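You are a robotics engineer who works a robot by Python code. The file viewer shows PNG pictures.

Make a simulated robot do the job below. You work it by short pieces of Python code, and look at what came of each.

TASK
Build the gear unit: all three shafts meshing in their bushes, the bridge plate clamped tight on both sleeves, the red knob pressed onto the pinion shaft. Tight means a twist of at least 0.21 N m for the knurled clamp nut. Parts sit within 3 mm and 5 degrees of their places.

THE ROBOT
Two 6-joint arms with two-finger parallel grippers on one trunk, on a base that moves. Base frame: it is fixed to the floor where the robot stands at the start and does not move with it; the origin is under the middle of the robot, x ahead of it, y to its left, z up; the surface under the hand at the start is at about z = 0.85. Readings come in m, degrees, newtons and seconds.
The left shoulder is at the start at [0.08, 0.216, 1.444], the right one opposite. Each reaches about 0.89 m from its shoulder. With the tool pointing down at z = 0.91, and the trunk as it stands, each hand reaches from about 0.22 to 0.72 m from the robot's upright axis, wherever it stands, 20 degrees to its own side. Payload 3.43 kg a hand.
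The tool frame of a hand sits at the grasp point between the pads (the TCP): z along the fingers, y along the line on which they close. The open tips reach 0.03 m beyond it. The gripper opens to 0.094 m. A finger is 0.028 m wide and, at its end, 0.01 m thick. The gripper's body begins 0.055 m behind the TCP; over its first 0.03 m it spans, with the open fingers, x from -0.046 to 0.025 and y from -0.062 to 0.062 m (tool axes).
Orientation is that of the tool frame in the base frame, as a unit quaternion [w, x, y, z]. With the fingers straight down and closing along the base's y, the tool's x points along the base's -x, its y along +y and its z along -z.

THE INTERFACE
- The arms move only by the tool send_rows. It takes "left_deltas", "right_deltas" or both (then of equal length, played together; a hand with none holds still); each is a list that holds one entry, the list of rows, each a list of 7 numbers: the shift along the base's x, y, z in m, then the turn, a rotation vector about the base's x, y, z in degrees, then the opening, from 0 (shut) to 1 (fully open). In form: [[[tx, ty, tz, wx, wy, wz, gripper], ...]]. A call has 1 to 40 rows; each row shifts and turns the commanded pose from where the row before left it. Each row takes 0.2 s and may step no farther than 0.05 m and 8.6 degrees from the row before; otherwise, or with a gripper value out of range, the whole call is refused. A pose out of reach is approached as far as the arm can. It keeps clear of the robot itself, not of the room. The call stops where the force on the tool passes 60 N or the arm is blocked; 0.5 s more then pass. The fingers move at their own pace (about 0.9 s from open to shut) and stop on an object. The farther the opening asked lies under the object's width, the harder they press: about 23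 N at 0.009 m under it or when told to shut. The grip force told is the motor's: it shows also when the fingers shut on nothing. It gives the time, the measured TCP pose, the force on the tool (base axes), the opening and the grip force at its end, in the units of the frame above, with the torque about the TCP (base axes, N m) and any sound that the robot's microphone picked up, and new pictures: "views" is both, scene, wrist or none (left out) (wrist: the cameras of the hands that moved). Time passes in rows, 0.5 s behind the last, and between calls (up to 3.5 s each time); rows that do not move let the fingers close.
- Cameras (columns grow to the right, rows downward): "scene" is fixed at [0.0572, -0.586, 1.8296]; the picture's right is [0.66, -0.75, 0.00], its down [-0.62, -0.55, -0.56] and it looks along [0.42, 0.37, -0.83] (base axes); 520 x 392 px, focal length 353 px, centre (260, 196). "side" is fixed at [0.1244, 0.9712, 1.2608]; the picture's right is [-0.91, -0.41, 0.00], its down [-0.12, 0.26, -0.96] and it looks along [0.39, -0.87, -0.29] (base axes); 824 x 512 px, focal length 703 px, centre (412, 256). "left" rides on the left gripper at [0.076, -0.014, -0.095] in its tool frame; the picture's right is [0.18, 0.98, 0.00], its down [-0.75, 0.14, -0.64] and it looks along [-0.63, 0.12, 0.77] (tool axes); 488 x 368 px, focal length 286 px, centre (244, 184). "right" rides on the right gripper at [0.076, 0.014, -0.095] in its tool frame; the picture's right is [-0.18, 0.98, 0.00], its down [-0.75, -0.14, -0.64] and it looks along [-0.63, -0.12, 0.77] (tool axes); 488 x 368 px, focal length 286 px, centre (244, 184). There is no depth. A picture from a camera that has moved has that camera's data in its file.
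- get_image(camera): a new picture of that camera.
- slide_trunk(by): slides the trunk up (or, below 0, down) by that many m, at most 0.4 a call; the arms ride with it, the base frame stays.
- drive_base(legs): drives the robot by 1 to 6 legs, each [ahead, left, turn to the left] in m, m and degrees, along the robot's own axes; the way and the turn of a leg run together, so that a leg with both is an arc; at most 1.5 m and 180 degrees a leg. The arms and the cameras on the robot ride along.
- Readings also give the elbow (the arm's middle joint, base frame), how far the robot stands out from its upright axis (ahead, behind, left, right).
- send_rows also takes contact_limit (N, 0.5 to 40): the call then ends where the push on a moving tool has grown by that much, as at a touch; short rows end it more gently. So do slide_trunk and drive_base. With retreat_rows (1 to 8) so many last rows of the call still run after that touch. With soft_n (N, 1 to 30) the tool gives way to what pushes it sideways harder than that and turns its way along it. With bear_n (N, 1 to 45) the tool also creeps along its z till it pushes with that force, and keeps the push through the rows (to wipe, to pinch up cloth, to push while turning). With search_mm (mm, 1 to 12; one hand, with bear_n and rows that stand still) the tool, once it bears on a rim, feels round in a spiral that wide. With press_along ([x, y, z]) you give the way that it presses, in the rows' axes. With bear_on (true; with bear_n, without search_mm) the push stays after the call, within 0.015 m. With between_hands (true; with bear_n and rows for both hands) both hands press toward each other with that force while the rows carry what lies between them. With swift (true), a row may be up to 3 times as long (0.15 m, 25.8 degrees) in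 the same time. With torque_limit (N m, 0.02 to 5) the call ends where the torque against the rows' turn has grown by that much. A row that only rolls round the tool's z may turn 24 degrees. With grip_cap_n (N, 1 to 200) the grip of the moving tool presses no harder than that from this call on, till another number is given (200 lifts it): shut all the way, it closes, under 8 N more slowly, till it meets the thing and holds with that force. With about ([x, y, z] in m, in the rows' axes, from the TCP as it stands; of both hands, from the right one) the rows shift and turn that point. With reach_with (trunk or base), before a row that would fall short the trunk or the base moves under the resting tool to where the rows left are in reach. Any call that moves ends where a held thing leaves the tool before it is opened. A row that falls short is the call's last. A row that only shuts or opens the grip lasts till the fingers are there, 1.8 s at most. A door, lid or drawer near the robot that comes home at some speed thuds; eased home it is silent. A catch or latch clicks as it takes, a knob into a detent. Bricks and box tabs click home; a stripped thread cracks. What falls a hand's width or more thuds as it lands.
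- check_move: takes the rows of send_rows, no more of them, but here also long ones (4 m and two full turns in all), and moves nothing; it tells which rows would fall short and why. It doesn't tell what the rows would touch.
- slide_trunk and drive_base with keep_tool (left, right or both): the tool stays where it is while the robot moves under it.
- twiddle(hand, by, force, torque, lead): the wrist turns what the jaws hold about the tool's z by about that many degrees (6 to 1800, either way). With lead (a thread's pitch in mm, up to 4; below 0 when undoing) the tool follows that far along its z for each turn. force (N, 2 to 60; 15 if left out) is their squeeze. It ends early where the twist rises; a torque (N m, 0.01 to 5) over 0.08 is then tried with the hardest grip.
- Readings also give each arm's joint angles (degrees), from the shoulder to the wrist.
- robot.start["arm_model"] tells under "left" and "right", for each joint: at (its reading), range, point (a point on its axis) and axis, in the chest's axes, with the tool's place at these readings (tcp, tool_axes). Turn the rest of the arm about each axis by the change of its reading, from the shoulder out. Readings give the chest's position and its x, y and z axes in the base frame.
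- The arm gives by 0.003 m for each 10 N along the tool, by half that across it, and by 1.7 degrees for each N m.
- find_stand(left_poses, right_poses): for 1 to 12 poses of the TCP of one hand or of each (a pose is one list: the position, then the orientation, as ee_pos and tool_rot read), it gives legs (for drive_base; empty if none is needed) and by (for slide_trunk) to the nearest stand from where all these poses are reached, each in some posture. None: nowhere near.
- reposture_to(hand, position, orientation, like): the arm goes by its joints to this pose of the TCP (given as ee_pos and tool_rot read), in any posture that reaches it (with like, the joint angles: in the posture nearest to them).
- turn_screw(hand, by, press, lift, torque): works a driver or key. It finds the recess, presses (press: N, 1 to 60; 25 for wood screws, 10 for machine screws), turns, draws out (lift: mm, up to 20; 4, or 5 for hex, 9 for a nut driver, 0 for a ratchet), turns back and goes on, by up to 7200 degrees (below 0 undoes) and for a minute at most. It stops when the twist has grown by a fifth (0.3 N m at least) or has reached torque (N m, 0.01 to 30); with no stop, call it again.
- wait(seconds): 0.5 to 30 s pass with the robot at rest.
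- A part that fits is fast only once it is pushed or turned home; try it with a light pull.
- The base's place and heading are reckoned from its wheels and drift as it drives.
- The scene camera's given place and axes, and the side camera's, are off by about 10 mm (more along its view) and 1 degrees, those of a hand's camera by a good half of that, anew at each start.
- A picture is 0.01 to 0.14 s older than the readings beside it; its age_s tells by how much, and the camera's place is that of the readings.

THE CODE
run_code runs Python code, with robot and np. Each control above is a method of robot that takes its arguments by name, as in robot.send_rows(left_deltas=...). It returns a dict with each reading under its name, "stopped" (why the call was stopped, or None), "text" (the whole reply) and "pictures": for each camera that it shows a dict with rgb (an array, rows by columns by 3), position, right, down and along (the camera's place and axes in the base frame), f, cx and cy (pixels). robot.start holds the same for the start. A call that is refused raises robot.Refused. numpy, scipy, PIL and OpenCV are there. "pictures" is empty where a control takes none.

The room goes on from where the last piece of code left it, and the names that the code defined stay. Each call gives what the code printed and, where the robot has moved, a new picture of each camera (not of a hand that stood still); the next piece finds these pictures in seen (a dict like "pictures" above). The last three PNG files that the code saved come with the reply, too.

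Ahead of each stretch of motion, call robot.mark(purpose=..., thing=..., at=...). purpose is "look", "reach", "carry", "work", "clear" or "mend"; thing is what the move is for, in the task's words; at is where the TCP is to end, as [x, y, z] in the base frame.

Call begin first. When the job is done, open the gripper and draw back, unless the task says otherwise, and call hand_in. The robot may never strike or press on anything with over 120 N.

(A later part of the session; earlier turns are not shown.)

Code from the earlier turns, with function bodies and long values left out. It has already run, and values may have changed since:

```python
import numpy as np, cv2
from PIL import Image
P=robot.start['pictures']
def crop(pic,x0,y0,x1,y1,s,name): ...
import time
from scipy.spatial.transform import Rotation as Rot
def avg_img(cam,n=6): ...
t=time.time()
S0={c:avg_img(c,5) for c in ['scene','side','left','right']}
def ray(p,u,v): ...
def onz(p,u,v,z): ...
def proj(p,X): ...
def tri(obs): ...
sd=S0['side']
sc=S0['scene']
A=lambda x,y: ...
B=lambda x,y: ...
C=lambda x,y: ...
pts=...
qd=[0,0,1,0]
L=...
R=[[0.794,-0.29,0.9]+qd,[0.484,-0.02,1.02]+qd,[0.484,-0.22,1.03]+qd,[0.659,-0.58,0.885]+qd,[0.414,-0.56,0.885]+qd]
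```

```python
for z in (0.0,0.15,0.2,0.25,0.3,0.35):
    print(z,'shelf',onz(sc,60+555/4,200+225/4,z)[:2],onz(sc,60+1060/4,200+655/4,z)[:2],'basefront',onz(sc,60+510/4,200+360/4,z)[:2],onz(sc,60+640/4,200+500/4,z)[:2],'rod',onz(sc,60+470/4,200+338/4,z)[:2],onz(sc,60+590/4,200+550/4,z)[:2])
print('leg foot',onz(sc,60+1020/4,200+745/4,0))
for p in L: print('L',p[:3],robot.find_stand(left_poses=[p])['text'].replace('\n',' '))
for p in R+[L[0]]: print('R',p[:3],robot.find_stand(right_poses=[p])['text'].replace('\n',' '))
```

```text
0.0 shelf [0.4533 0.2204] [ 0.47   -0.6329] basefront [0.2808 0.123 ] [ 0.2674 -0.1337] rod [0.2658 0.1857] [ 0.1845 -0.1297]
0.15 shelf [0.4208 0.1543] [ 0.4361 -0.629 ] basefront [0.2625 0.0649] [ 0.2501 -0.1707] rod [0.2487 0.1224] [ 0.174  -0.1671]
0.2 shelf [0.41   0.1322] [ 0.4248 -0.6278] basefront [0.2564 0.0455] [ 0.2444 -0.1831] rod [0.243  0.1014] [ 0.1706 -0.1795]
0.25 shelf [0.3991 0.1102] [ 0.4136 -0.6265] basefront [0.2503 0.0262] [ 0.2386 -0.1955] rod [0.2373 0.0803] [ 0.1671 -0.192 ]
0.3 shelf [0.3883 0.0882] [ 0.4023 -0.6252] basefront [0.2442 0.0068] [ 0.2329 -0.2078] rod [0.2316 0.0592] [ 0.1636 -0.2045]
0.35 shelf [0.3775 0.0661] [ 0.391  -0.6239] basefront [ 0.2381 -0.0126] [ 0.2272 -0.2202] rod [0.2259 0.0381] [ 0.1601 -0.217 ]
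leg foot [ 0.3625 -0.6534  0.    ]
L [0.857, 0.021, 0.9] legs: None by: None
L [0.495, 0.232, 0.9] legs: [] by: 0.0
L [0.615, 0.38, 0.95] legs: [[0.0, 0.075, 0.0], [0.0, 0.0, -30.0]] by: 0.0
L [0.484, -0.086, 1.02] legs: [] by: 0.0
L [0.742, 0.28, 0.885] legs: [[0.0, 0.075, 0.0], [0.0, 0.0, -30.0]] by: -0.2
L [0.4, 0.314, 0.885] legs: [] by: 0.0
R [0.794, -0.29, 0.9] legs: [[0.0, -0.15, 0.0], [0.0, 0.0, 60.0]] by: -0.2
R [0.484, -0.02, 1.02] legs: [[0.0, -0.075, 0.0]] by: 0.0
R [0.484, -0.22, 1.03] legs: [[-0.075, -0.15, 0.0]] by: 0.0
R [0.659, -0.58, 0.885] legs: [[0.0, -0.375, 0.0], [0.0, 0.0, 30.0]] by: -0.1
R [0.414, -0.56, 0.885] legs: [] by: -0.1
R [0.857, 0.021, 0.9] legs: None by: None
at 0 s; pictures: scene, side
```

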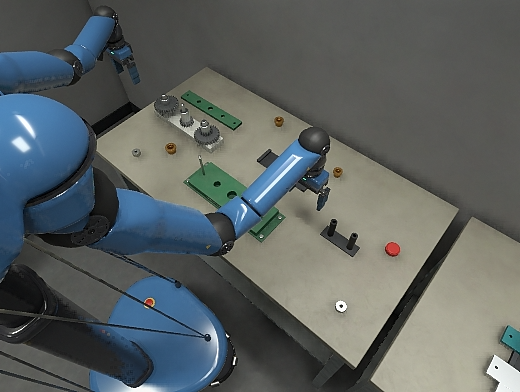

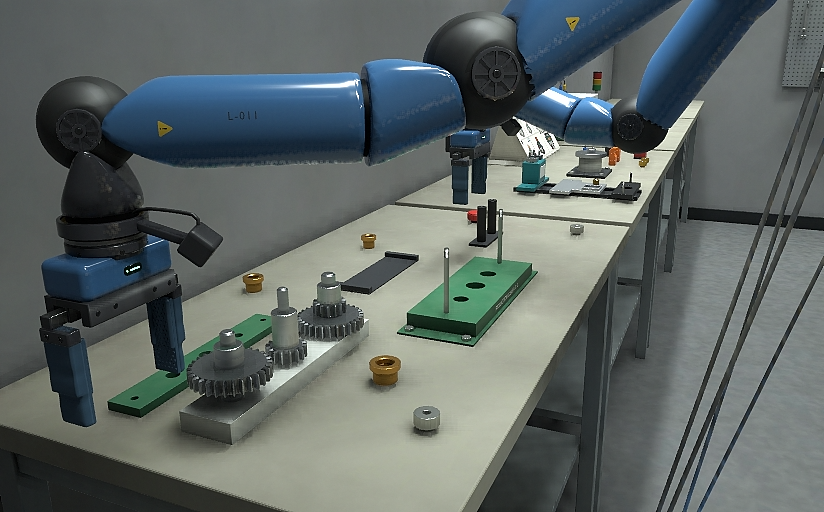

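```python
outl=[(190,490),(215,420),(260,355),(330,312),(390,303),(450,322),(510,360),(580,425),(640,500),(668,580),(655,660),(610,730),(560,765)]
for z in (0.1,0.2,0.25,0.3,0.35,0.4):
    print(z,[tuple(np.round(onz(sc,60+x/4,200+y/4,z)[:2],2).tolist()) for x,y in outl])
for z in (0.05,0.1,0.15): print('wheel',z,[tuple(np.round(onz(sc,60+x/4,200+y/4,z)[:2],2).tolist()) for x,y in [(675,540),(708,640),(680,705),(610,742)]])
# rods in side view / scene
crop(sc,70,260,260,392,7,'a.png')
crop(sd,0,380,330,512,4,'b.png')
# shelf in side view
for z in (0.15,0.2,0.25,0.3): print('shelf side',z,onz(sd,460+370/4,200+1246/4,z),onz(sd,460+470/4,200+1000/4,z))
AM=robot.start['arm_model']
def fk(hand,q):
    m=AM[hand];T=np.eye(4);pts=[]
    for i in range(7):
        ax=np.array(m['axis'][i]);p=np.array(m['point'][i])
        pts.append(T[:3,:3]@p+T[:3,3])
        if np.linalg.norm(ax)<.5: continue
        R_=Rot.from_rotvec(ax/np.linalg.norm(ax)*np.radians(q[i]-m['at'][i])).as_matrix()
        M=np.eye(4);M[:3,:3]=R_;M[:3,3]=p-R_@p;T=T@M
    return T[:3,:3]@np.array(m['tcp'])+T[:3,3],T[:3,:3]@np.array(m['tool_axes']).T,pts
for j4 in (2,10,20,30):
    p,R_,pts=fk('left',[0,90,0,j4,0,0,0]);print(j4,np.linalg.norm(pts[5]-pts[1]))
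```

```text
0.1 [(-0.09, 0.25), (-0.02, 0.3), (0.07, 0.32), (0.16, 0.3), (0.22, 0.26), (0.25, 0.18), (0.27, 0.08), (0.27, -0.04), (0.26, -0.16), (0.21, -0.25), (0.14, -0.29), (0.06, -0.31), (0.0, -0.29)]
0.2 [(-0.08, 0.2), (-0.02, 0.25), (0.07, 0.27), (0.15, 0.25), (0.21, 0.21), (0.24, 0.13), (0.26, 0.05), (0.26, -0.07), (0.24, -0.18), (0.2, -0.27), (0.14, -0.31), (0.06, -0.32), (0.01, -0.31)]
0.25 [(-0.08, 0.18), (-0.01, 0.22), (0.06, 0.25), (0.15, 0.23), (0.2, 0.18), (0.23, 0.11), (0.25, 0.03), (0.25, -0.09), (0.24, -0.2), (0.2, -0.28), (0.14, -0.32), (0.06, -0.33), (0.01, -0.32)]
0.3 [(-0.07, 0.16), (-0.01, 0.2), (0.06, 0.22), (0.15, 0.2), (0.2, 0.16), (0.23, 0.09), (0.24, 0.01), (0.25, -0.1), (0.23, -0.21), (0.2, -0.29), (0.13, -0.33), (0.06, -0.34), (0.01, -0.32)]
0.35 [(-0.07, 0.13), (-0.01, 0.17), (0.06, 0.19), (0.14, 0.18), (0.19, 0.13), (0.22, 0.07), (0.24, -0.01), (0.24, -0.12), (0.23, -0.22), (0.19, -0.29), (0.13, -0.34), (0.06, -0.35), (0.01, -0.33)]
0.4 [(-0.06, 0.11), (-0.01, 0.15), (0.06, 0.17), (0.14, 0.15), (0.19, 0.11), (0.22, 0.05), (0.23, -0.03), (0.23, -0.14), (0.22, -0.23), (0.19, -0.3), (0.13, -0.34), (0.06, -0.35), (0.01, -0.34)]
wheel 0.05 [(0.26, -0.21), (0.2, -0.32), (0.13, -0.34), (0.05, -0.31)]
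wheel 0.1 [(0.25, -0.22), (0.2, -0.32), (0.13, -0.35), (0.05, -0.31)]
wheel 0.15 [(0.25, -0.23), (0.19, -0.33), (0.13, -0.35), (0.05, -0.32)]
shelf side 0.15 [ 0.4152 -0.5265  0.15  ] [ 0.4149 -0.8285  0.15  ]
shelf side 0.2 [ 0.4021 -0.459   0.2   ] [ 0.4018 -0.7475  0.2   ]
shelf side 0.25 [ 0.389  -0.3916  0.25  ] [ 0.3888 -0.6665  0.25  ]
shelf side 0.3 [ 0.3759 -0.3242  0.3   ] [ 0.3757 -0.5855  0.3   ]
2 0.6811604780579238
10 0.6838453795917511
20 0.6825363076614457
30 0.6760549651905372
at 0 s; pictures: a.png, b.png
```

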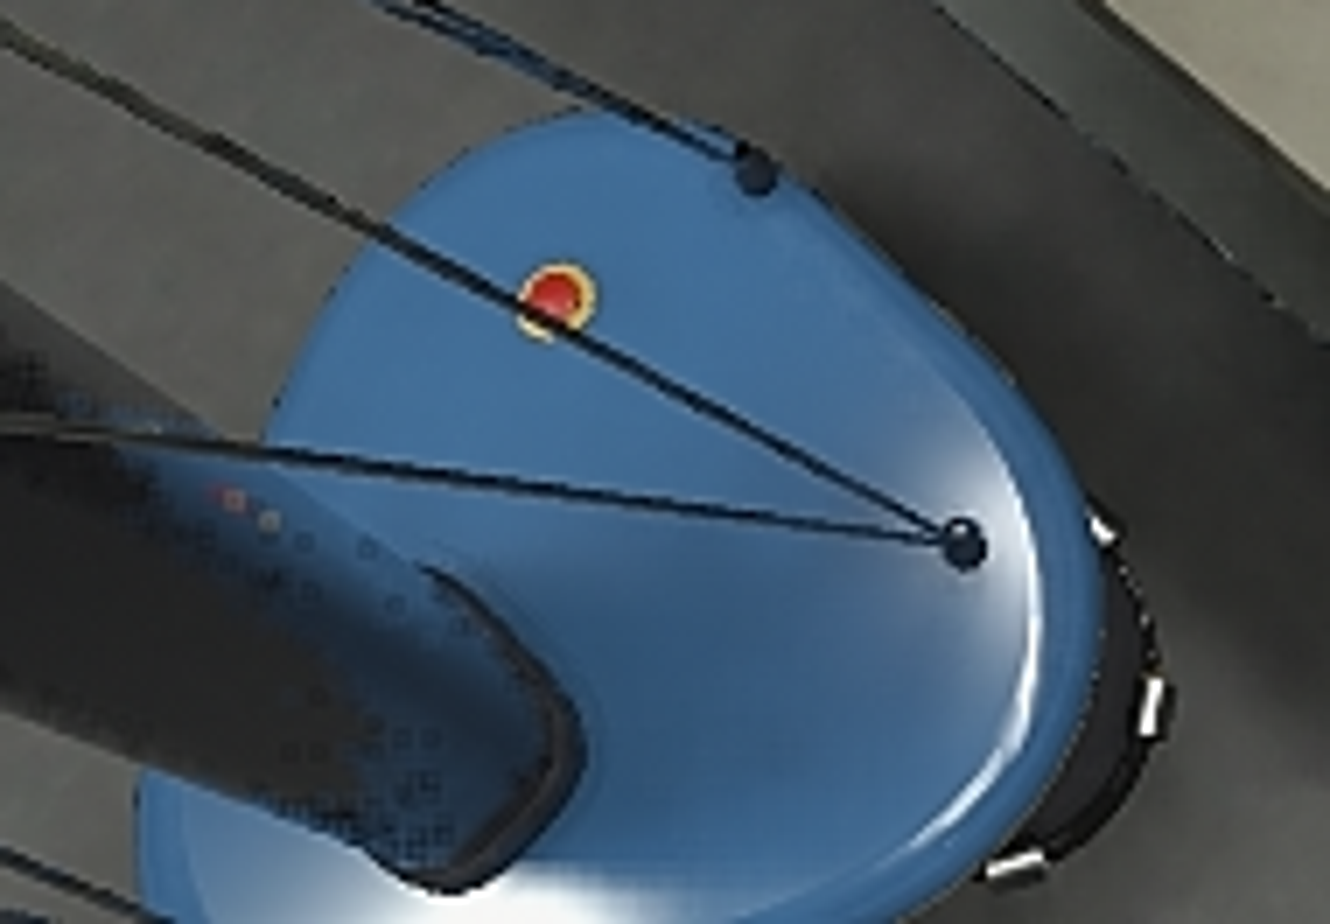

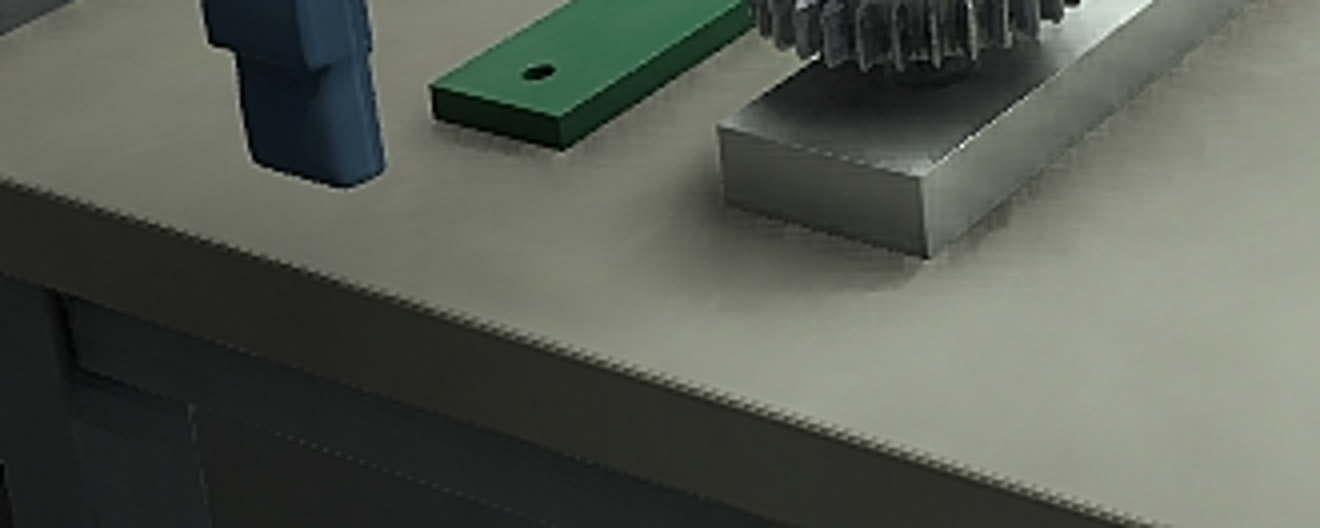

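```python
from PIL import ImageDraw
def zoom(pic,box,s,marks=(),lines=(),gam=1.0,grid=10):
    x0,y0,x1,y1=[int(round(b)) for b in box]
    a=np.asarray(pic['rgb'],float); a=255*(np.clip(a,0,255)/255)**gam
    im=Image.fromarray(a.astype(np.uint8)).crop((x0,y0,x1,y1)).resize((int((x1-x0)*s),int((y1-y0)*s)),Image.BICUBIC)
    d=ImageDraw.Draw(im)
    if grid:
        for x in range((x0//grid+1)*grid,x1,grid): d.line([((x-x0)*s,0),((x-x0)*s,8)],fill='yellow'); d.text(((x-x0)*s+2,8),str(x),fill='yellow')
        for y in range((y0//grid+1)*grid,y1,grid): d.line([(0,(y-y0)*s),(8,(y-y0)*s)],fill='yellow'); d.text((10,(y-y0)*s-5),str(y),fill='yellow')
    for ln in lines:
        d.line([((u-x0)*s,(v-y0)*s) for u,v in ln],fill='cyan')
    for u,v in marks:
        X,Y=(u-x0)*s,(v-y0)*s; d.ellipse([X-1.5,Y-1.5,X+1.5,Y+1.5],fill='red')
    return im
def sheet(ims,name,cols=2):
    w=max(i.width for i in ims);h=max(i.height for i in ims);rows=(len(ims)+cols-1)//cols
    S=Image.new('RGB',(w*cols,h*rows))
    for k,i in enumerate(ims): S.paste(i,((k%cols)*w,(k//cols)*h))
    S.save(name)
def Rq(q): return Rot.from_quat([q[1],q[2],q[3],q[0]]).as_matrix()
st=robot.start
for h in ('left','right'):
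    p=S0[h];Rt=Rq(st[h+'_tool_rot']);t=np.array(st[h+'_ee_pos'])
    print(h,Rt.T@(p['position']-t),Rt.T@p['right'],Rt.T@p['down'],Rt.T@p['along'])
    c=np.array([[sx*0.014,sy*0.047,0.03] for sy in(-1,1) for sx in(1,-1)])
    uv=proj(p,c@Rt.T+t);print(uv)
    ims=[zoom(p,(110,85,190,205),8,uv,gam=0.55),zoom(p,(305,85,385,205),8,uv,gam=0.55)]
    sheet(ims,h+'.png')
```

```text
left [ 0.0767 -0.0153 -0.0947] [ 0.1854  0.9827 -0.    ] [-0.7531  0.1421 -0.6423] [-0.6312  0.1191  0.7664]
[[150.7336 102.4201]
 [151.8146 152.6167]
 [343.6421 135.6608]
 [323.3746 178.6855]]
right [ 0.076   0.014  -0.0953] [-0.1856  0.9826 -0.0004] [-0.7534 -0.1426 -0.6419] [-0.6308 -0.1188  0.7668]
[[146.4831 133.6728]
 [166.5411 176.9753]
 [339.776  100.1359]
 [338.4146 150.6625]]
at 0 s; pictures: left.png, right.png
```

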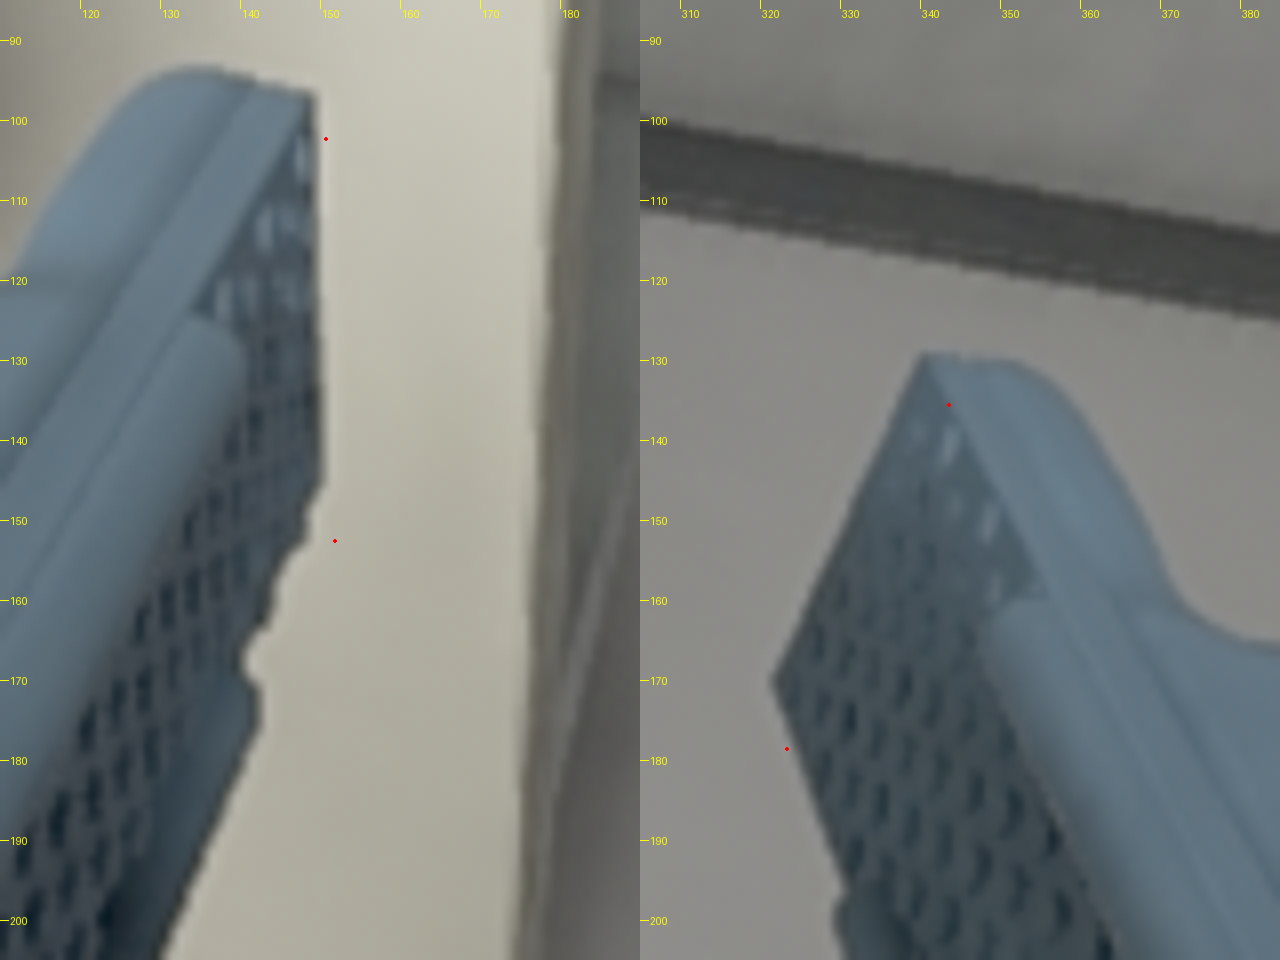

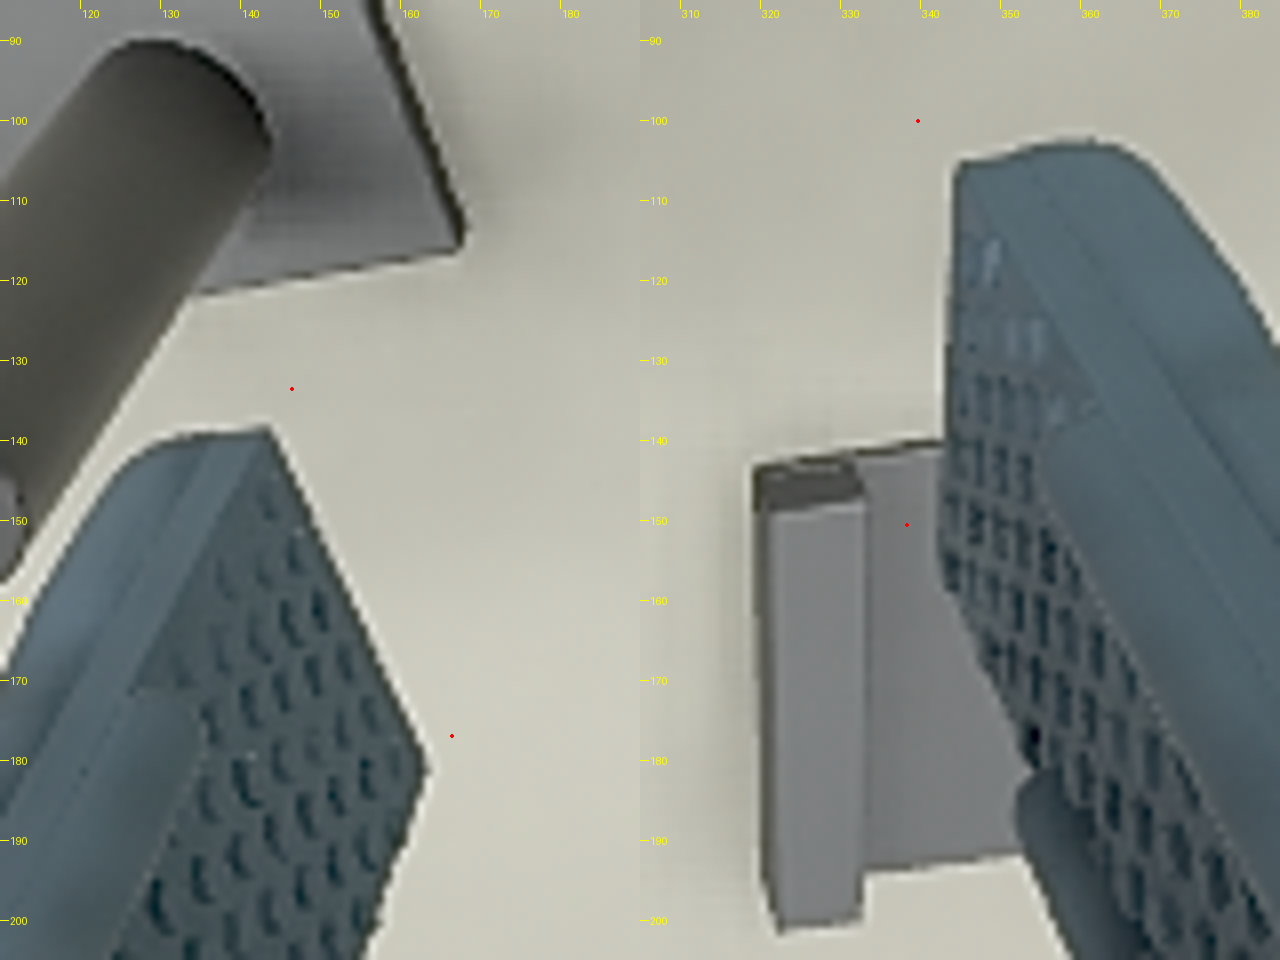

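```python
from scipy.optimize import least_squares
NOM={}
for h,sg in (('left',-1),('right',1)):
    r_=np.array([-0.1855*sg,0.9826,0]);a_=np.array([-0.631,-0.119*sg,0.7666]);a_/=np.linalg.norm(a_);r_-=a_*(a_@r_);r_/=np.linalg.norm(r_)
    NOM[h]=(np.array([0.076,0.014*sg,-0.095]),np.stack([r_,np.cross(a_,r_),a_],1))
def camtool(h,d):
    t,R_=NOM[h]; return t+d[:3],Rot.from_rotvec(d[3:]).as_matrix()@R_
def projT(h,d,X):
    t,R_=camtool(h,d);Y=(np.atleast_2d(X)-t)@R_
    return np.stack([244+286.5*Y[:,0]/Y[:,2],184+286.5*Y[:,1]/Y[:,2]],1)
FT={'left':np.array([(149.4,96.4),(150.4,145.3),(340.2,129.2),(321.3,170.3)]),'right':np.array([(143.6,138.3),(163.6,181.0),(344.3,105.3),(342.3,155.5)])}
BO={'right':np.array([(117,964),(352,944),(1003,888),(1311,862)])/3,'left':np.array([(237,745),(507,771),(1083,829),(1292,850)])/3}
BE={'right':np.array([(97,863),(1365,738)])/3,'left':np.array([(180,645),(1320,775)])/3}
def hand_res(dL,dR,g):
    a,bx,bz,y1,y2,ex,ez,ey,b=g;r=[]
    for h,d in (('left',dL),('right',dR)):
        c=np.array([[sx*a,sy*b,0.03] for sy in(-1,1) for sx in(1,-1)])
        r+=list(((projT(h,d,c)-FT[h])/0.4).ravel())
        r+=list(((projT(h,d,[[bx,y,bz] for y in(-y1,-y2,y2,y1)])-BO[h])/0.6).ravel())
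        r+=list(((projT(h,d,[[ex,y,ez] for y in(-ey,ey)])-BE[h])/1.5).ravel())
        r+=list(d[:3]/0.005)+list(d[3:]/np.radians(0.5))
    r+=[(a-0.014)/0.001,(b-0.047)/0.0004,(ez+0.055)/0.004,(ex-0.02)/0.01]
    return r
g0=[0.014,0.025,-0.066,0.045,0.025,0.022,-0.055,0.055,0.047]
s=least_squares(lambda x:hand_res(x[:6],x[6:12],x[12:]),np.r_[np.zeros(12),g0],x_scale=0.001)
sig=np.sqrt(np.diag(np.linalg.inv(s.jac.T@s.jac)))
print(s.cost);print(s.x[:3]*1e3,np.degrees(s.x[3:6]),s.x[6:9]*1e3,np.degrees(s.x[9:12]),s.x[12:]*1e3);print(sig*1e3);print(np.round(s.fun,1))
CAL={'left':s.x[:6].copy(),'right':s.x[6:12].copy()};G=s.x[12:].copy()
```

```text
4.321557028573901
[-0.8956 -1.7715 -3.0223] [-0.7394 -0.1224 -0.067 ] [-1.1517  0.1328  5.3783] [ 0.3569  0.1728 -0.2508] [ 13.4685  23.5572 -62.495   38.8051  21.2736  23.0409 -54.1205  46.2538  47.0893]
[0.9414 0.4357 1.1011 2.0731 5.5997 2.2622 0.903  0.3933 1.0422 1.828  5.5822 2.2717 0.1387 0.9192 0.8737 0.6392 0.3606 0.9608 0.9204 0.8018 0.3705]
[-0.1  0.2  0.3 -0.2  0.2 -0.6 -0.1  0.7  0.  -0.3 -0.   0.3 -0.1  0.1  0.2  0.1 -0.2 -0.2 -0.7 -0.4 -0.2 -0.4 -0.6 -1.5 -0.2 -0.1  0.1  0.   0.1
 -0.   0.2  0.3 -0.1 -0.3 -0.1  0.   0.2 -0.1  0.2  0.  -0.3 -0.2 -0.4  0.7 -0.  -0.1 -0.2  0.   1.1  0.7  0.3 -0.5 -0.5  0.2  0.2  0.3]
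at 0 s; pictures: none, as the robot has not moved
```

```python
R0=np.diag([-1.,1.,-1.])
def Rd(yaw=0,tilt=0):
    # tool down, leaning outward by tilt about its closing axis, then yawed about the vertical
    return Rot.from_euler('z',yaw,degrees=True).as_matrix()@Rot.from_euler('y',-tilt,degrees=True).as_matrix()@R0
def quat(R_):
    x,y,z,w=Rot.from_matrix(R_).as_quat();return [float(w),float(x),float(y),float(z)]
cmd={'left':[np.array([0.5816,0.5799,0.9995]),R0.copy(),1.0],'right':[np.array([0.571,-0.2837,0.9993]),R0.copy(),1.0]}
def rv(Ra,Rb): return np.degrees(Rot.from_matrix(Rb@Ra.T).as_rotvec())
def chk(h,wps):
    p,R_,g=cmd[h];rows=[]
    for P_,Q_ in wps:
        rows.append([*(np.array(P_)-p),*rv(R_,Q_),g]);p=np.array(P_,float);R_=Q_
    r=robot.check_move(**{h+'_deltas':[[list(map(float,x)) for x in rows]]});return r['text']
def ik(h,P_,R_,chest,q0=None):
    m=AM[h];q0=np.array(m['at'] if q0 is None else q0,float);idx=[0,1,3,4,5,6]
    lo=np.array(m['range'])[idx,0];hi=np.array(m['range'])[idx,1]
    def f(x):
        q=np.zeros(7);q[idx]=x;p,Rr,_=fk(h,q);return np.r_[(p+chest-P_)*1000,rv(Rr,R_)*3]
    s=least_squares(f,np.clip(q0[idx],lo+.1,hi-.1),bounds=(lo,hi));q=np.zeros(7);q[idx]=s.x
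    return np.round(q,0),round(float(np.linalg.norm(s.fun)),1),np.round(fk(h,q)[2][3]+chest,2)
sh=np.array([0.10,0,0])
tests=[('left',(0.495,0.232,0.895),Rd()),('left',(0.484,-0.086,0.95),Rd()),('left',(0.484,-0.156,0.99),Rd()),('left',(0.484,-0.156,0.92),Rd()),('left',(0.484,-0.086,1.02),Rd(-90)),('left',(0.484,-0.086,1.02),Rd(90)),('left',(0.40,0.314,0.885),Rd()),('left',(0.742,0.28,0.883),Rd(90)),
('right',(0.484,0.046,1.02),Rd()),('right',(0.484,-0.225,1.02),Rd()),('right',(0.484,-0.017,1.02),Rd()),('right',(0.414,-0.56,0.885),Rd())]
for h,P_,Q_ in tests:
    print(h,P_,ik(h,np.array(P_)-sh,Q_,np.array([0,0,1.4423+0.06])));print('   ',chk(h,[(np.array(P_)-sh+[0,0,-0.06],Q_)]))
```

```text
left (0.495, 0.232, 0.895) (array([  3.,  -6.,   0.,  96.,   0., -90.,  -3.]), 0.0, array([0.08, 0.22, 1.14]))
    every row is in reach
left (0.484, -0.086, 0.95) (array([-45.,  12.,   0.,  85.,   0., -97.,  45.]), 0.0, array([0.16, 0.14, 1.15]))
    every row is in reach
left (0.484, -0.156, 0.99) (array([ -51.,   20.,    0.,   80.,    0., -100.,   51.]), 0.0, array([0.18, 0.09, 1.18]))
    every row is in reach
left (0.484, -0.156, 0.92) (array([-51.,  21.,   0.,  66.,   0., -87.,  51.]), 0.0, array([0.18, 0.09, 1.18]))
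    every row is in reach
left (0.484, -0.086, 1.02) (array([ -45.,   13.,    0.,   96.,    0., -109.,  -45.]), 0.0, array([0.16, 0.13, 1.16]))
    every row is in reach
left (0.484, -0.086, 1.02) (array([ -45.,   13.,    0.,   96.,    0., -109.,  135.]), 0.0, array([0.16, 0.13, 1.16]))
    every row is in reach
left (0.4, 0.314, 0.885) (array([ 24., -17.,   0., 104.,   0., -87., -24.]), 0.0, array([0.01, 0.19, 1.15]))
    every row is in reach
left (0.742, 0.28, 0.883) (array([  7.,  47.,   0.,  12.,   0., -57.,  83.]), 12.8, array([0.37, 0.25, 1.28]))
    left hand would fall short: row 1 (row 1: the arm is stretched; short by 0.055 m and 13.0 degrees; the last pose is in reach with the trunk moved by -0.15 m; with reach_with the robot looks for a place from which the rows are in reach)
right (0.484, 0.046, 1.02) (array([ -41.,    9.,    0.,  102.,    0., -110.,   41.]), 0.0, array([ 0.15, -0.16,  1.15]))
    every row is in reach
right (0.484, -0.225, 1.02) (array([   2.,   -6.,    0.,  119.,   -0., -112.,   -2.]), 0.0, array([ 0.08, -0.22,  1.14]))
    every row is in reach
right (0.484, -0.017, 1.02) (array([ -33.,    3.,    0.,  109.,    0., -112.,   33.]), 0.0, array([ 0.13, -0.19,  1.14]))
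    every row is in reach
right (0.414, -0.56, 0.885) (array([ 56.,  11.,   0.,  75.,  -0., -85., -56.]), 0.0, array([ 0.14, -0.3 ,  1.15]))
    every row is in reach
at 0 s; pictures: scene, side
```

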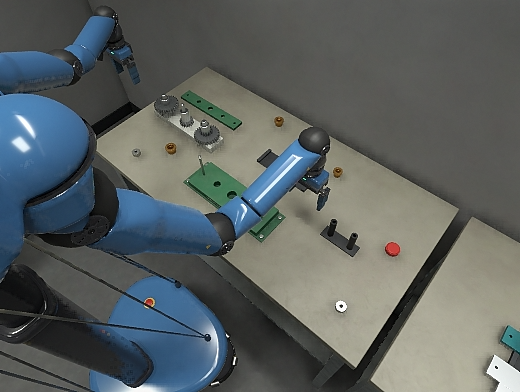

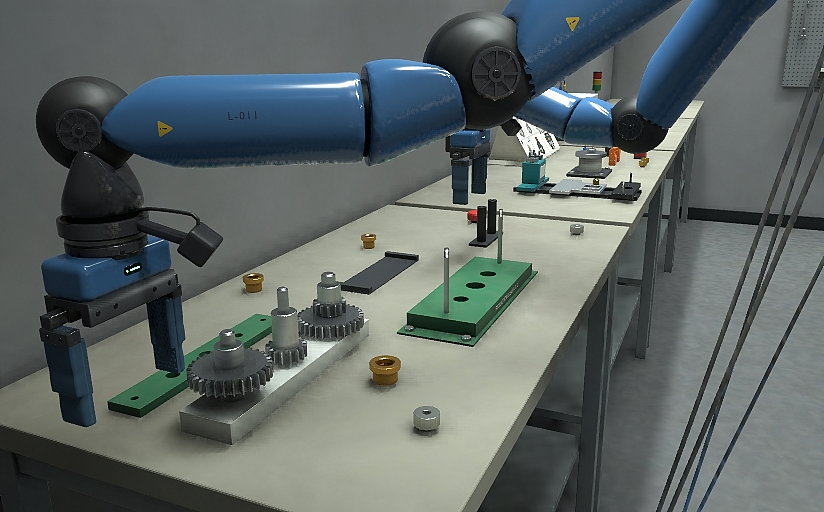

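```python
LOG=[]
def show(r,hs=('left','right')):
    print('t',r.get('time_s'),'stopped:',r.get('stopped'))
    for h in hs:
        if h+'_ee_pos' in r:
            print(' ',h,'pos',r[h+'_ee_pos'],'err mm',np.round((np.array(r[h+'_ee_pos'])-cmd[h][0])*1e3,1),'rot err',np.round(rv(cmd[h][1],Rq(r[h+'_tool_rot'])),2),'F',r[h+'_wrist_force'],'T',r[h+'_wrist_torque'],'w',r[h+'_width'],'gf',r[h+'_finger_force'],'q',r[h+'_joint angles'])
    print('  chest',r.get('chest position'),'base',r.get('robot x, y, heading'))
robot.mark(purpose='reach',thing='bushes',at=[0.68,0.52,1.0])
r=robot.drive_base(legs=[[0.10,-0.06,0]],contact_limit=None) if False else robot.drive_base(legs=[[0.10,-0.06,0]])
print(r['text']);last=r
```

```text
time_s: 1.9
left_ee_pos: [0.6803, 0.5208, 1.0]
left_tool_rot: [0.0, 0.0, 1.0, 0.0]
left_wrist_force: [-0.2, 0.0, 0.6]
left_wrist_torque: [0.01, -0.01, -0.01]
left_width: 0.0942
left_finger_force: 0.0
left_joint angles: [36.1, 50.2, 0.0, 40.1, 0.0, -90.4, -36.0]
left_elbow: [0.4217, 0.3324, 1.2398]
right_ee_pos: [0.6691, -0.3444, 1.0002]
right_tool_rot: [0.001, 0.0, 1.0, -0.001]
right_wrist_force: [0.2, 0.2, -0.6]
right_wrist_torque: [0.02, -0.04, 0.0]
right_width: 0.094
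right_finger_force: 0.0
right_joint angles: [7.9, 24.7, 0.0, 85.5, 0.0, -110.2, -7.9]
right_elbow: [0.3659, -0.3002, 1.1311]
trunk travel left (down, up): [-0.775, 0.065]
robot x, y, heading: [0.0993, -0.0611, 0.2]
stands out: [0.633, 0.397, 0.644, 0.36]
chest position: [0.098, -0.0573, 1.4436]
chest axes: [[1.0, -0.0004, 0.0015], [0.0004, 1.0, -0.0013], [-0.0015, 0.0013, 1.0]]
at 2 s; pictures: scene, right, left, side
```

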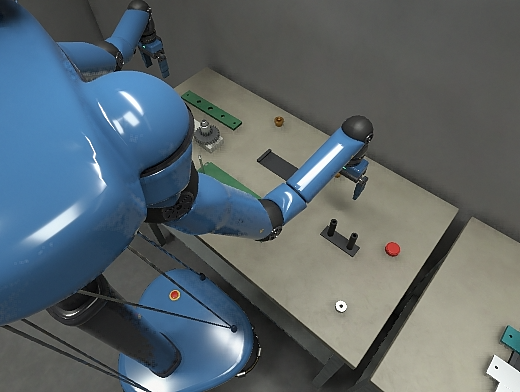

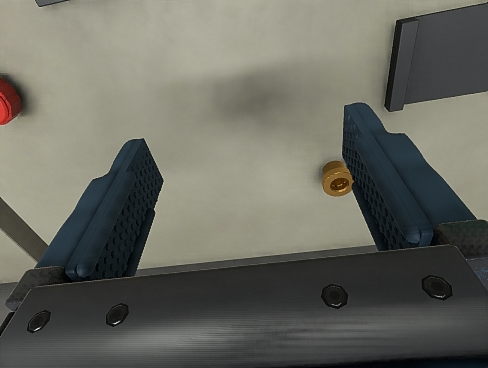

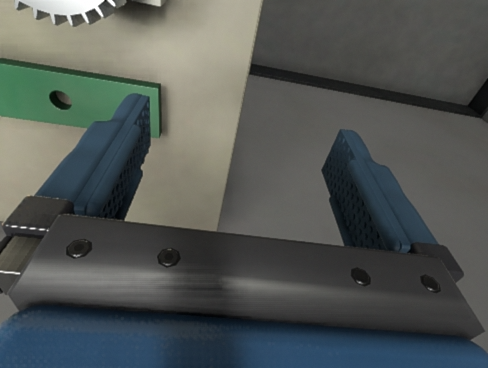

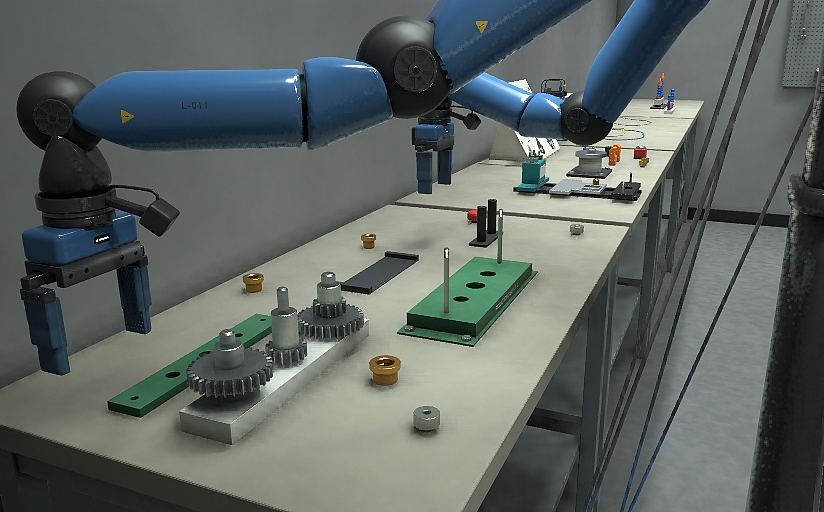

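```python
from scipy.spatial.transform import Slerp
from scipy.ndimage import gaussian_filter1d, map_coordinates, gaussian_filter
def sync(h,r=None):
    r=r or last; cmd[h][0]=np.array(r[h+'_ee_pos'],float)
sync('left');sync('right')
def dense(h,wps,rnd=0.03):
    # wps: (pos, R or None, grip or None); corners rounded
    P_=[cmd[h][0]];Q_=[cmd[h][1]];G_=[cmd[h][2]]
    for w in wps:
        w=list(w)+[None]*(3-len(w))
        P_.append(np.array(w[0],float));Q_.append(Q_[-1] if w[1] is None else w[1]);G_.append(G_[-1] if w[2] is None else w[2])
    L_=[max(np.linalg.norm(P_[i+1]-P_[i]),np.linalg.norm(rv(Q_[i],Q_[i+1]))*0.05/8.6,1e-4) for i in range(len(wps))]
    S=np.r_[0,np.cumsum(L_)];s=np.linspace(0,S[-1],600)
    X=np.stack([np.interp(s,S,[p[k] for p in P_]) for k in range(3)],1)
    for i in range(1,len(P_)-1):
        a=min(rnd,L_[i-1]*0.5,L_[i]*0.5);m=(s>S[i]-a)&(s<S[i]+a);t=((s[m]-S[i]+a)/(2*a))[:,None]
        A_=P_[i]+(P_[i-1]-P_[i])*a/L_[i-1];B_=P_[i]+(P_[i+1]-P_[i])*a/L_[i]
        X[m]=(1-t)**2*A_+2*t*(1-t)*P_[i]+t*t*B_
    return s,X,Slerp(S,Rot.from_matrix(np.array(Q_))),np.interp(s,S,G_)
def plan(paths,step=0.04,rnd=0.03,nmin=2):
    D={h:dense(h,w,rnd) for h,w in paths.items()}
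    Lm=max(d[0][-1] for d in D.values());N=max(nmin,int(np.ceil(Lm/step))+(2 if Lm>step else 1))
    v=np.minimum(1,np.minimum(np.arange(1,N+1),np.arange(N,0,-1))/2.6+0.0);u=np.cumsum(v)/v.sum()
    out={};ends={}
    for h,(s,X,sl,Gp) in D.items():
        p,R_,g=cmd[h];rows=[]
        for k in u:
            sk=min(k*s[-1],s[-1]);pk=np.array([np.interp(sk,s,X[:,j]) for j in range(3)]);Rk=sl([sk])[0].as_matrix();g=float(np.interp(sk,s,Gp))
            rows.append([*map(float,pk-p),*map(float,rv(R_,Rk)),g]);p,R_=pk,Rk
        out[h]=rows;ends[h]=[p,R_,g]
    return out,ends
def send(rows,**kw):
    global last
    r=robot.send_rows(**{h+'_deltas':[x] for h,x in rows.items()},**kw);last=r
    for h,x in rows.items():
        for w in x:
            cmd[h][0]=cmd[h][0]+np.array(w[:3]);cmd[h][1]=Rot.from_rotvec(np.radians(w[3:6])).as_matrix()@cmd[h][1];cmd[h][2]=w[6]
    show(r,tuple(rows))
    extra=[l for l in r['text'].split('\n') if not l.startswith(('left_','right_','time_s','trunk travel','robot x','stands out','chest '))]
    if extra: print('  >>',' | '.join(extra))
    if r['stopped'] or kw.get('bear_n') or kw.get('soft_n'):
        for h in rows: sync(h,r)
    LOG.append((r['time_s'],{h:(cmd[h][0].copy(),r[h+'_ee_pos'],r[h+'_tool_rot']) for h in rows}))
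    return r
def move(step=0.04,rnd=0.03,nmin=2,dry=False,kw={},**paths):
    rows,ends=plan(paths,step,rnd,nmin)
    t=robot.check_move(**{h+'_deltas':[x] for h,x in rows.items()})['text']
    if dry or 'every row is in reach' not in t:
        print('CHECK:',t,len(next(iter(rows.values()))),'rows'); 
        return None
    return send(rows,**kw)
V={}
def view(h,name,n=3,r=None,pic=None):
    r=r or last
    p=pic or avg_img(h,n)
    t=np.array(r[h+'_ee_pos'],float);Rt=Rq(r[h+'_tool_rot'])
    Rc=np.stack([p['right'],p['down'],p['along']],1);Rt2=Rc@NOM[h][1].T;U,_,Wt=np.linalg.svd(Rt2);Rt2=U@Wt
    t2=p['position']-Rt2@NOM[h][0]
    print(name,'cam-implied minus ee mm',np.round((t2-t)*1e3,1),'rot',np.round(rv(Rt,Rt2),2))
    V[name]={'h':h,'rgb':p['rgb'],'t':(t+t2)/2,'R':Rt2,'cmd':cmd[h][0].copy(),'t1':t,'t2':t2,'w':r[h+'_width']}
    return cam(name)
def cam(name,d=None,dt=0):
    v=V[name];t,R_=camtool(v['h'],CAL[v['h']] if d is None else d);Rc=v['R']@R_
    return {'rgb':v['rgb'],'position':v['t']+dt+v['R']@t,'right':Rc[:,0],'down':Rc[:,1],'along':Rc[:,2],'f':286.5,'cx':244.,'cy':184.}
view('left','L0',r=robot.start,pic=S0['left']);view('right','R0',r=robot.start,pic=S0['right'])
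view('left','L1');view('right','R1')
robot.mark(purpose='reach',thing='large bush',at=[0.495,0.232,0.897])
move(left=[((0.56,0.44,1.015),),((0.505,0.31,1.01),)],rnd=0.08)
crop(view('left','L2'),0,0,488,368,3,'a.png')
```

```text
L0 cam-implied minus ee mm [-0.7 -1.3 -0.2] rot [ 0.01 -0.01 -0.  ]
R0 cam-implied minus ee mm [-0.   0.   0.3] rot [ 0.02  0.01 -0.01]
L1 cam-implied minus ee mm [-1.4  1.   0.3] rot [-0.09 -0.07 -0.08]
R1 cam-implied minus ee mm [-0.4  3.   0.9] rot [0.06 0.03 0.04]
CHECK: left hand would fall short: row 6, 7, 8, 9 (row 6: joint 5 at its end (1 is at the shoulder); short by 0.009 m and 0.0 degrees; the last pose is in reach with the trunk moved by 0.05 m; with reach_with the robot looks for a place from which the rows are in reach) 10 rows
L2 cam-implied minus ee mm [-1.4  1.   0.3] rot [-0.09 -0.07 -0.08]
at 2 s; pictures: scene, side, a.png
```

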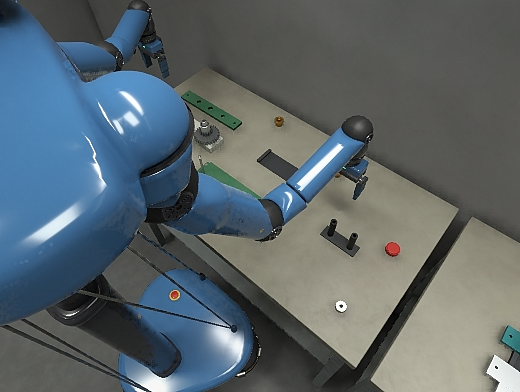

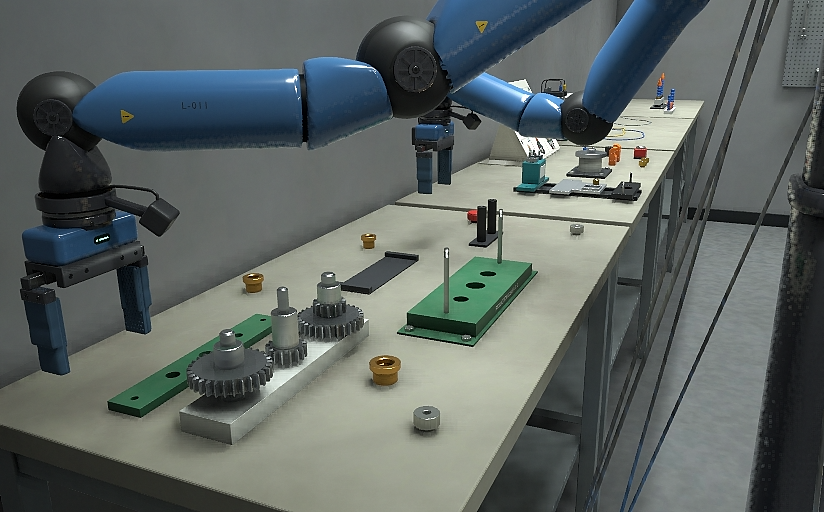

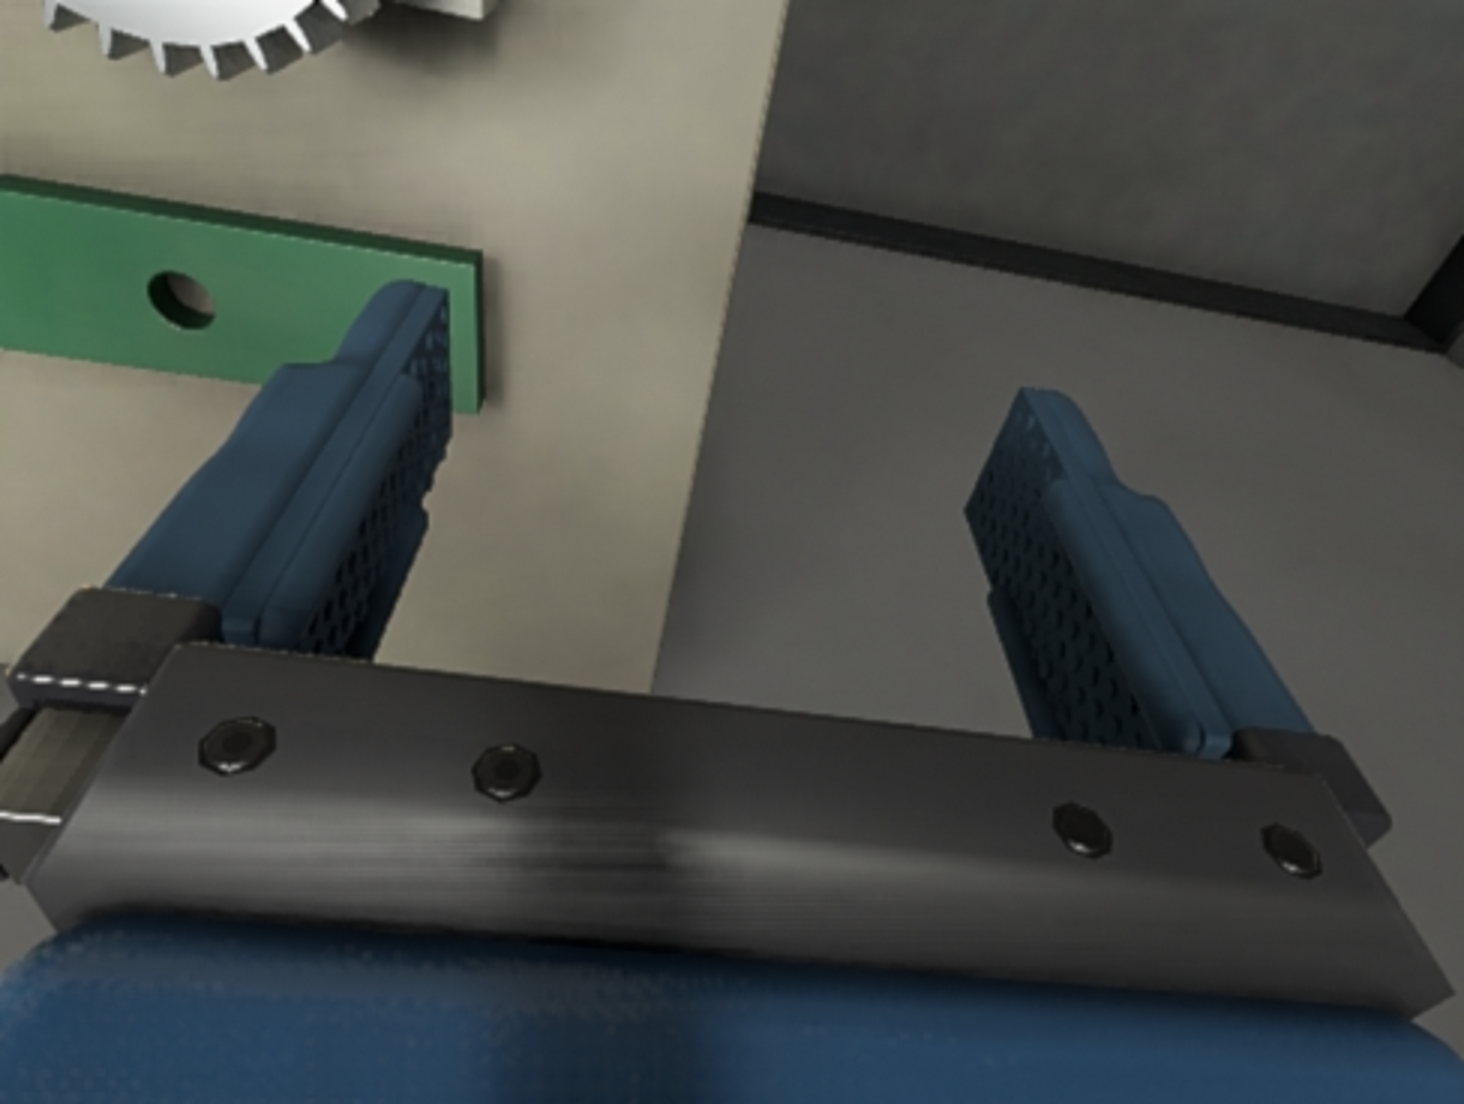

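```python
r=robot.get_image(camera='left');print(r.keys());print(r['text'])
print(r['pictures']['left']['position'],seen['left']['position'] if 'left' in seen else None)
move(left=[((0.55,0.45,0.995),),((0.50,0.30,0.985),)],rnd=0.08,kw={'views':'wrist'})
print(last['pictures']['left']['position'],robot.get_image(camera='left')['pictures']['left']['position'])
crop(view('left','L2'),0,0,488,368,3,'a.png')
```

```text
dict_keys(['stopped', 'text', 'taken', 'pictures'])
taken
[0.6028 0.5081 1.0952] [0.6028 0.5081 1.0952]
CHECK: left hand would fall short: row 10 (row 10: joint 5 at its end (1 is at the shoulder); short by 0.015 m and 0.0 degrees; the last pose is in reach with the trunk moved by 0.05 m; with reach_with the robot looks for a place from which the rows are in reach) 10 rows
Traceback (most recent call last):
  File "code11", line 5, in <module>
    print(last['pictures']['left']['position'],robot.get_image(camera='left')['pictures']['left']['position'])
          ~~~~~~~~~~~~~~~~^^^^^^^^
KeyError: 'left'
at 2 s; pictures: scene, side
```

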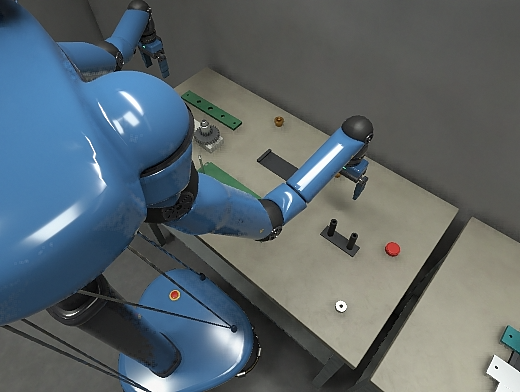

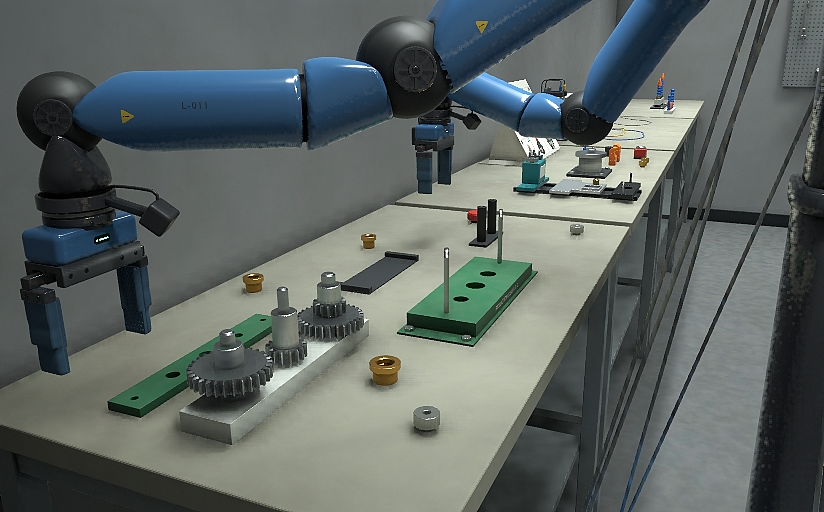

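```python
class NoGo(Exception): pass
def move(step=0.04,rnd=0.03,nmin=2,dry=False,kw={},**paths):
    rows,ends=plan(paths,step,rnd,nmin)
    t=robot.check_move(**{h+'_deltas':[x] for h,x in rows.items()})['text']
    if dry: print('CHECK:',t,len(next(iter(rows.values()))),'rows');return
    if 'every row is in reach' not in t: raise NoGo(t)
    return send(rows,**kw)
move(left=[((0.55,0.46,0.99),),((0.495,0.29,0.962),)],rnd=0.08,kw={'views':'wrist'})
print(last['pictures']['left']['position'],robot.get_image(camera='left')['pictures']['left']['position'])
crop(view('left','L2'),0,0,488,368,3,'a.png')
```

```text
t 4.5 stopped: None
  left pos [0.4958, 0.2889, 0.9621] err mm [ 0.8 -1.1  0.1] rot err [0.11 0.11 0.  ] F [0.0, 0.6, 0.0] T [0.01, -0.01, 0.0] w 0.0942 gf 0.0 q [22.9, -0.5, 0.0, 112.8, -0.1, -112.3, -23.0]
  chest [0.1012, -0.0596, 1.4424] base [0.0996, -0.0613, 0.2]
  >> left joints allow a turn about the tool's z of: [150.0, -190.0]
[0.4174 0.2741 1.0566] [0.4174 0.2741 1.0566]
L2 cam-implied minus ee mm [-2.4 -0.7 -0.5] rot [-0.02 -0.11 -0.07]
at 4 s; pictures: scene, left, side, a.png
```

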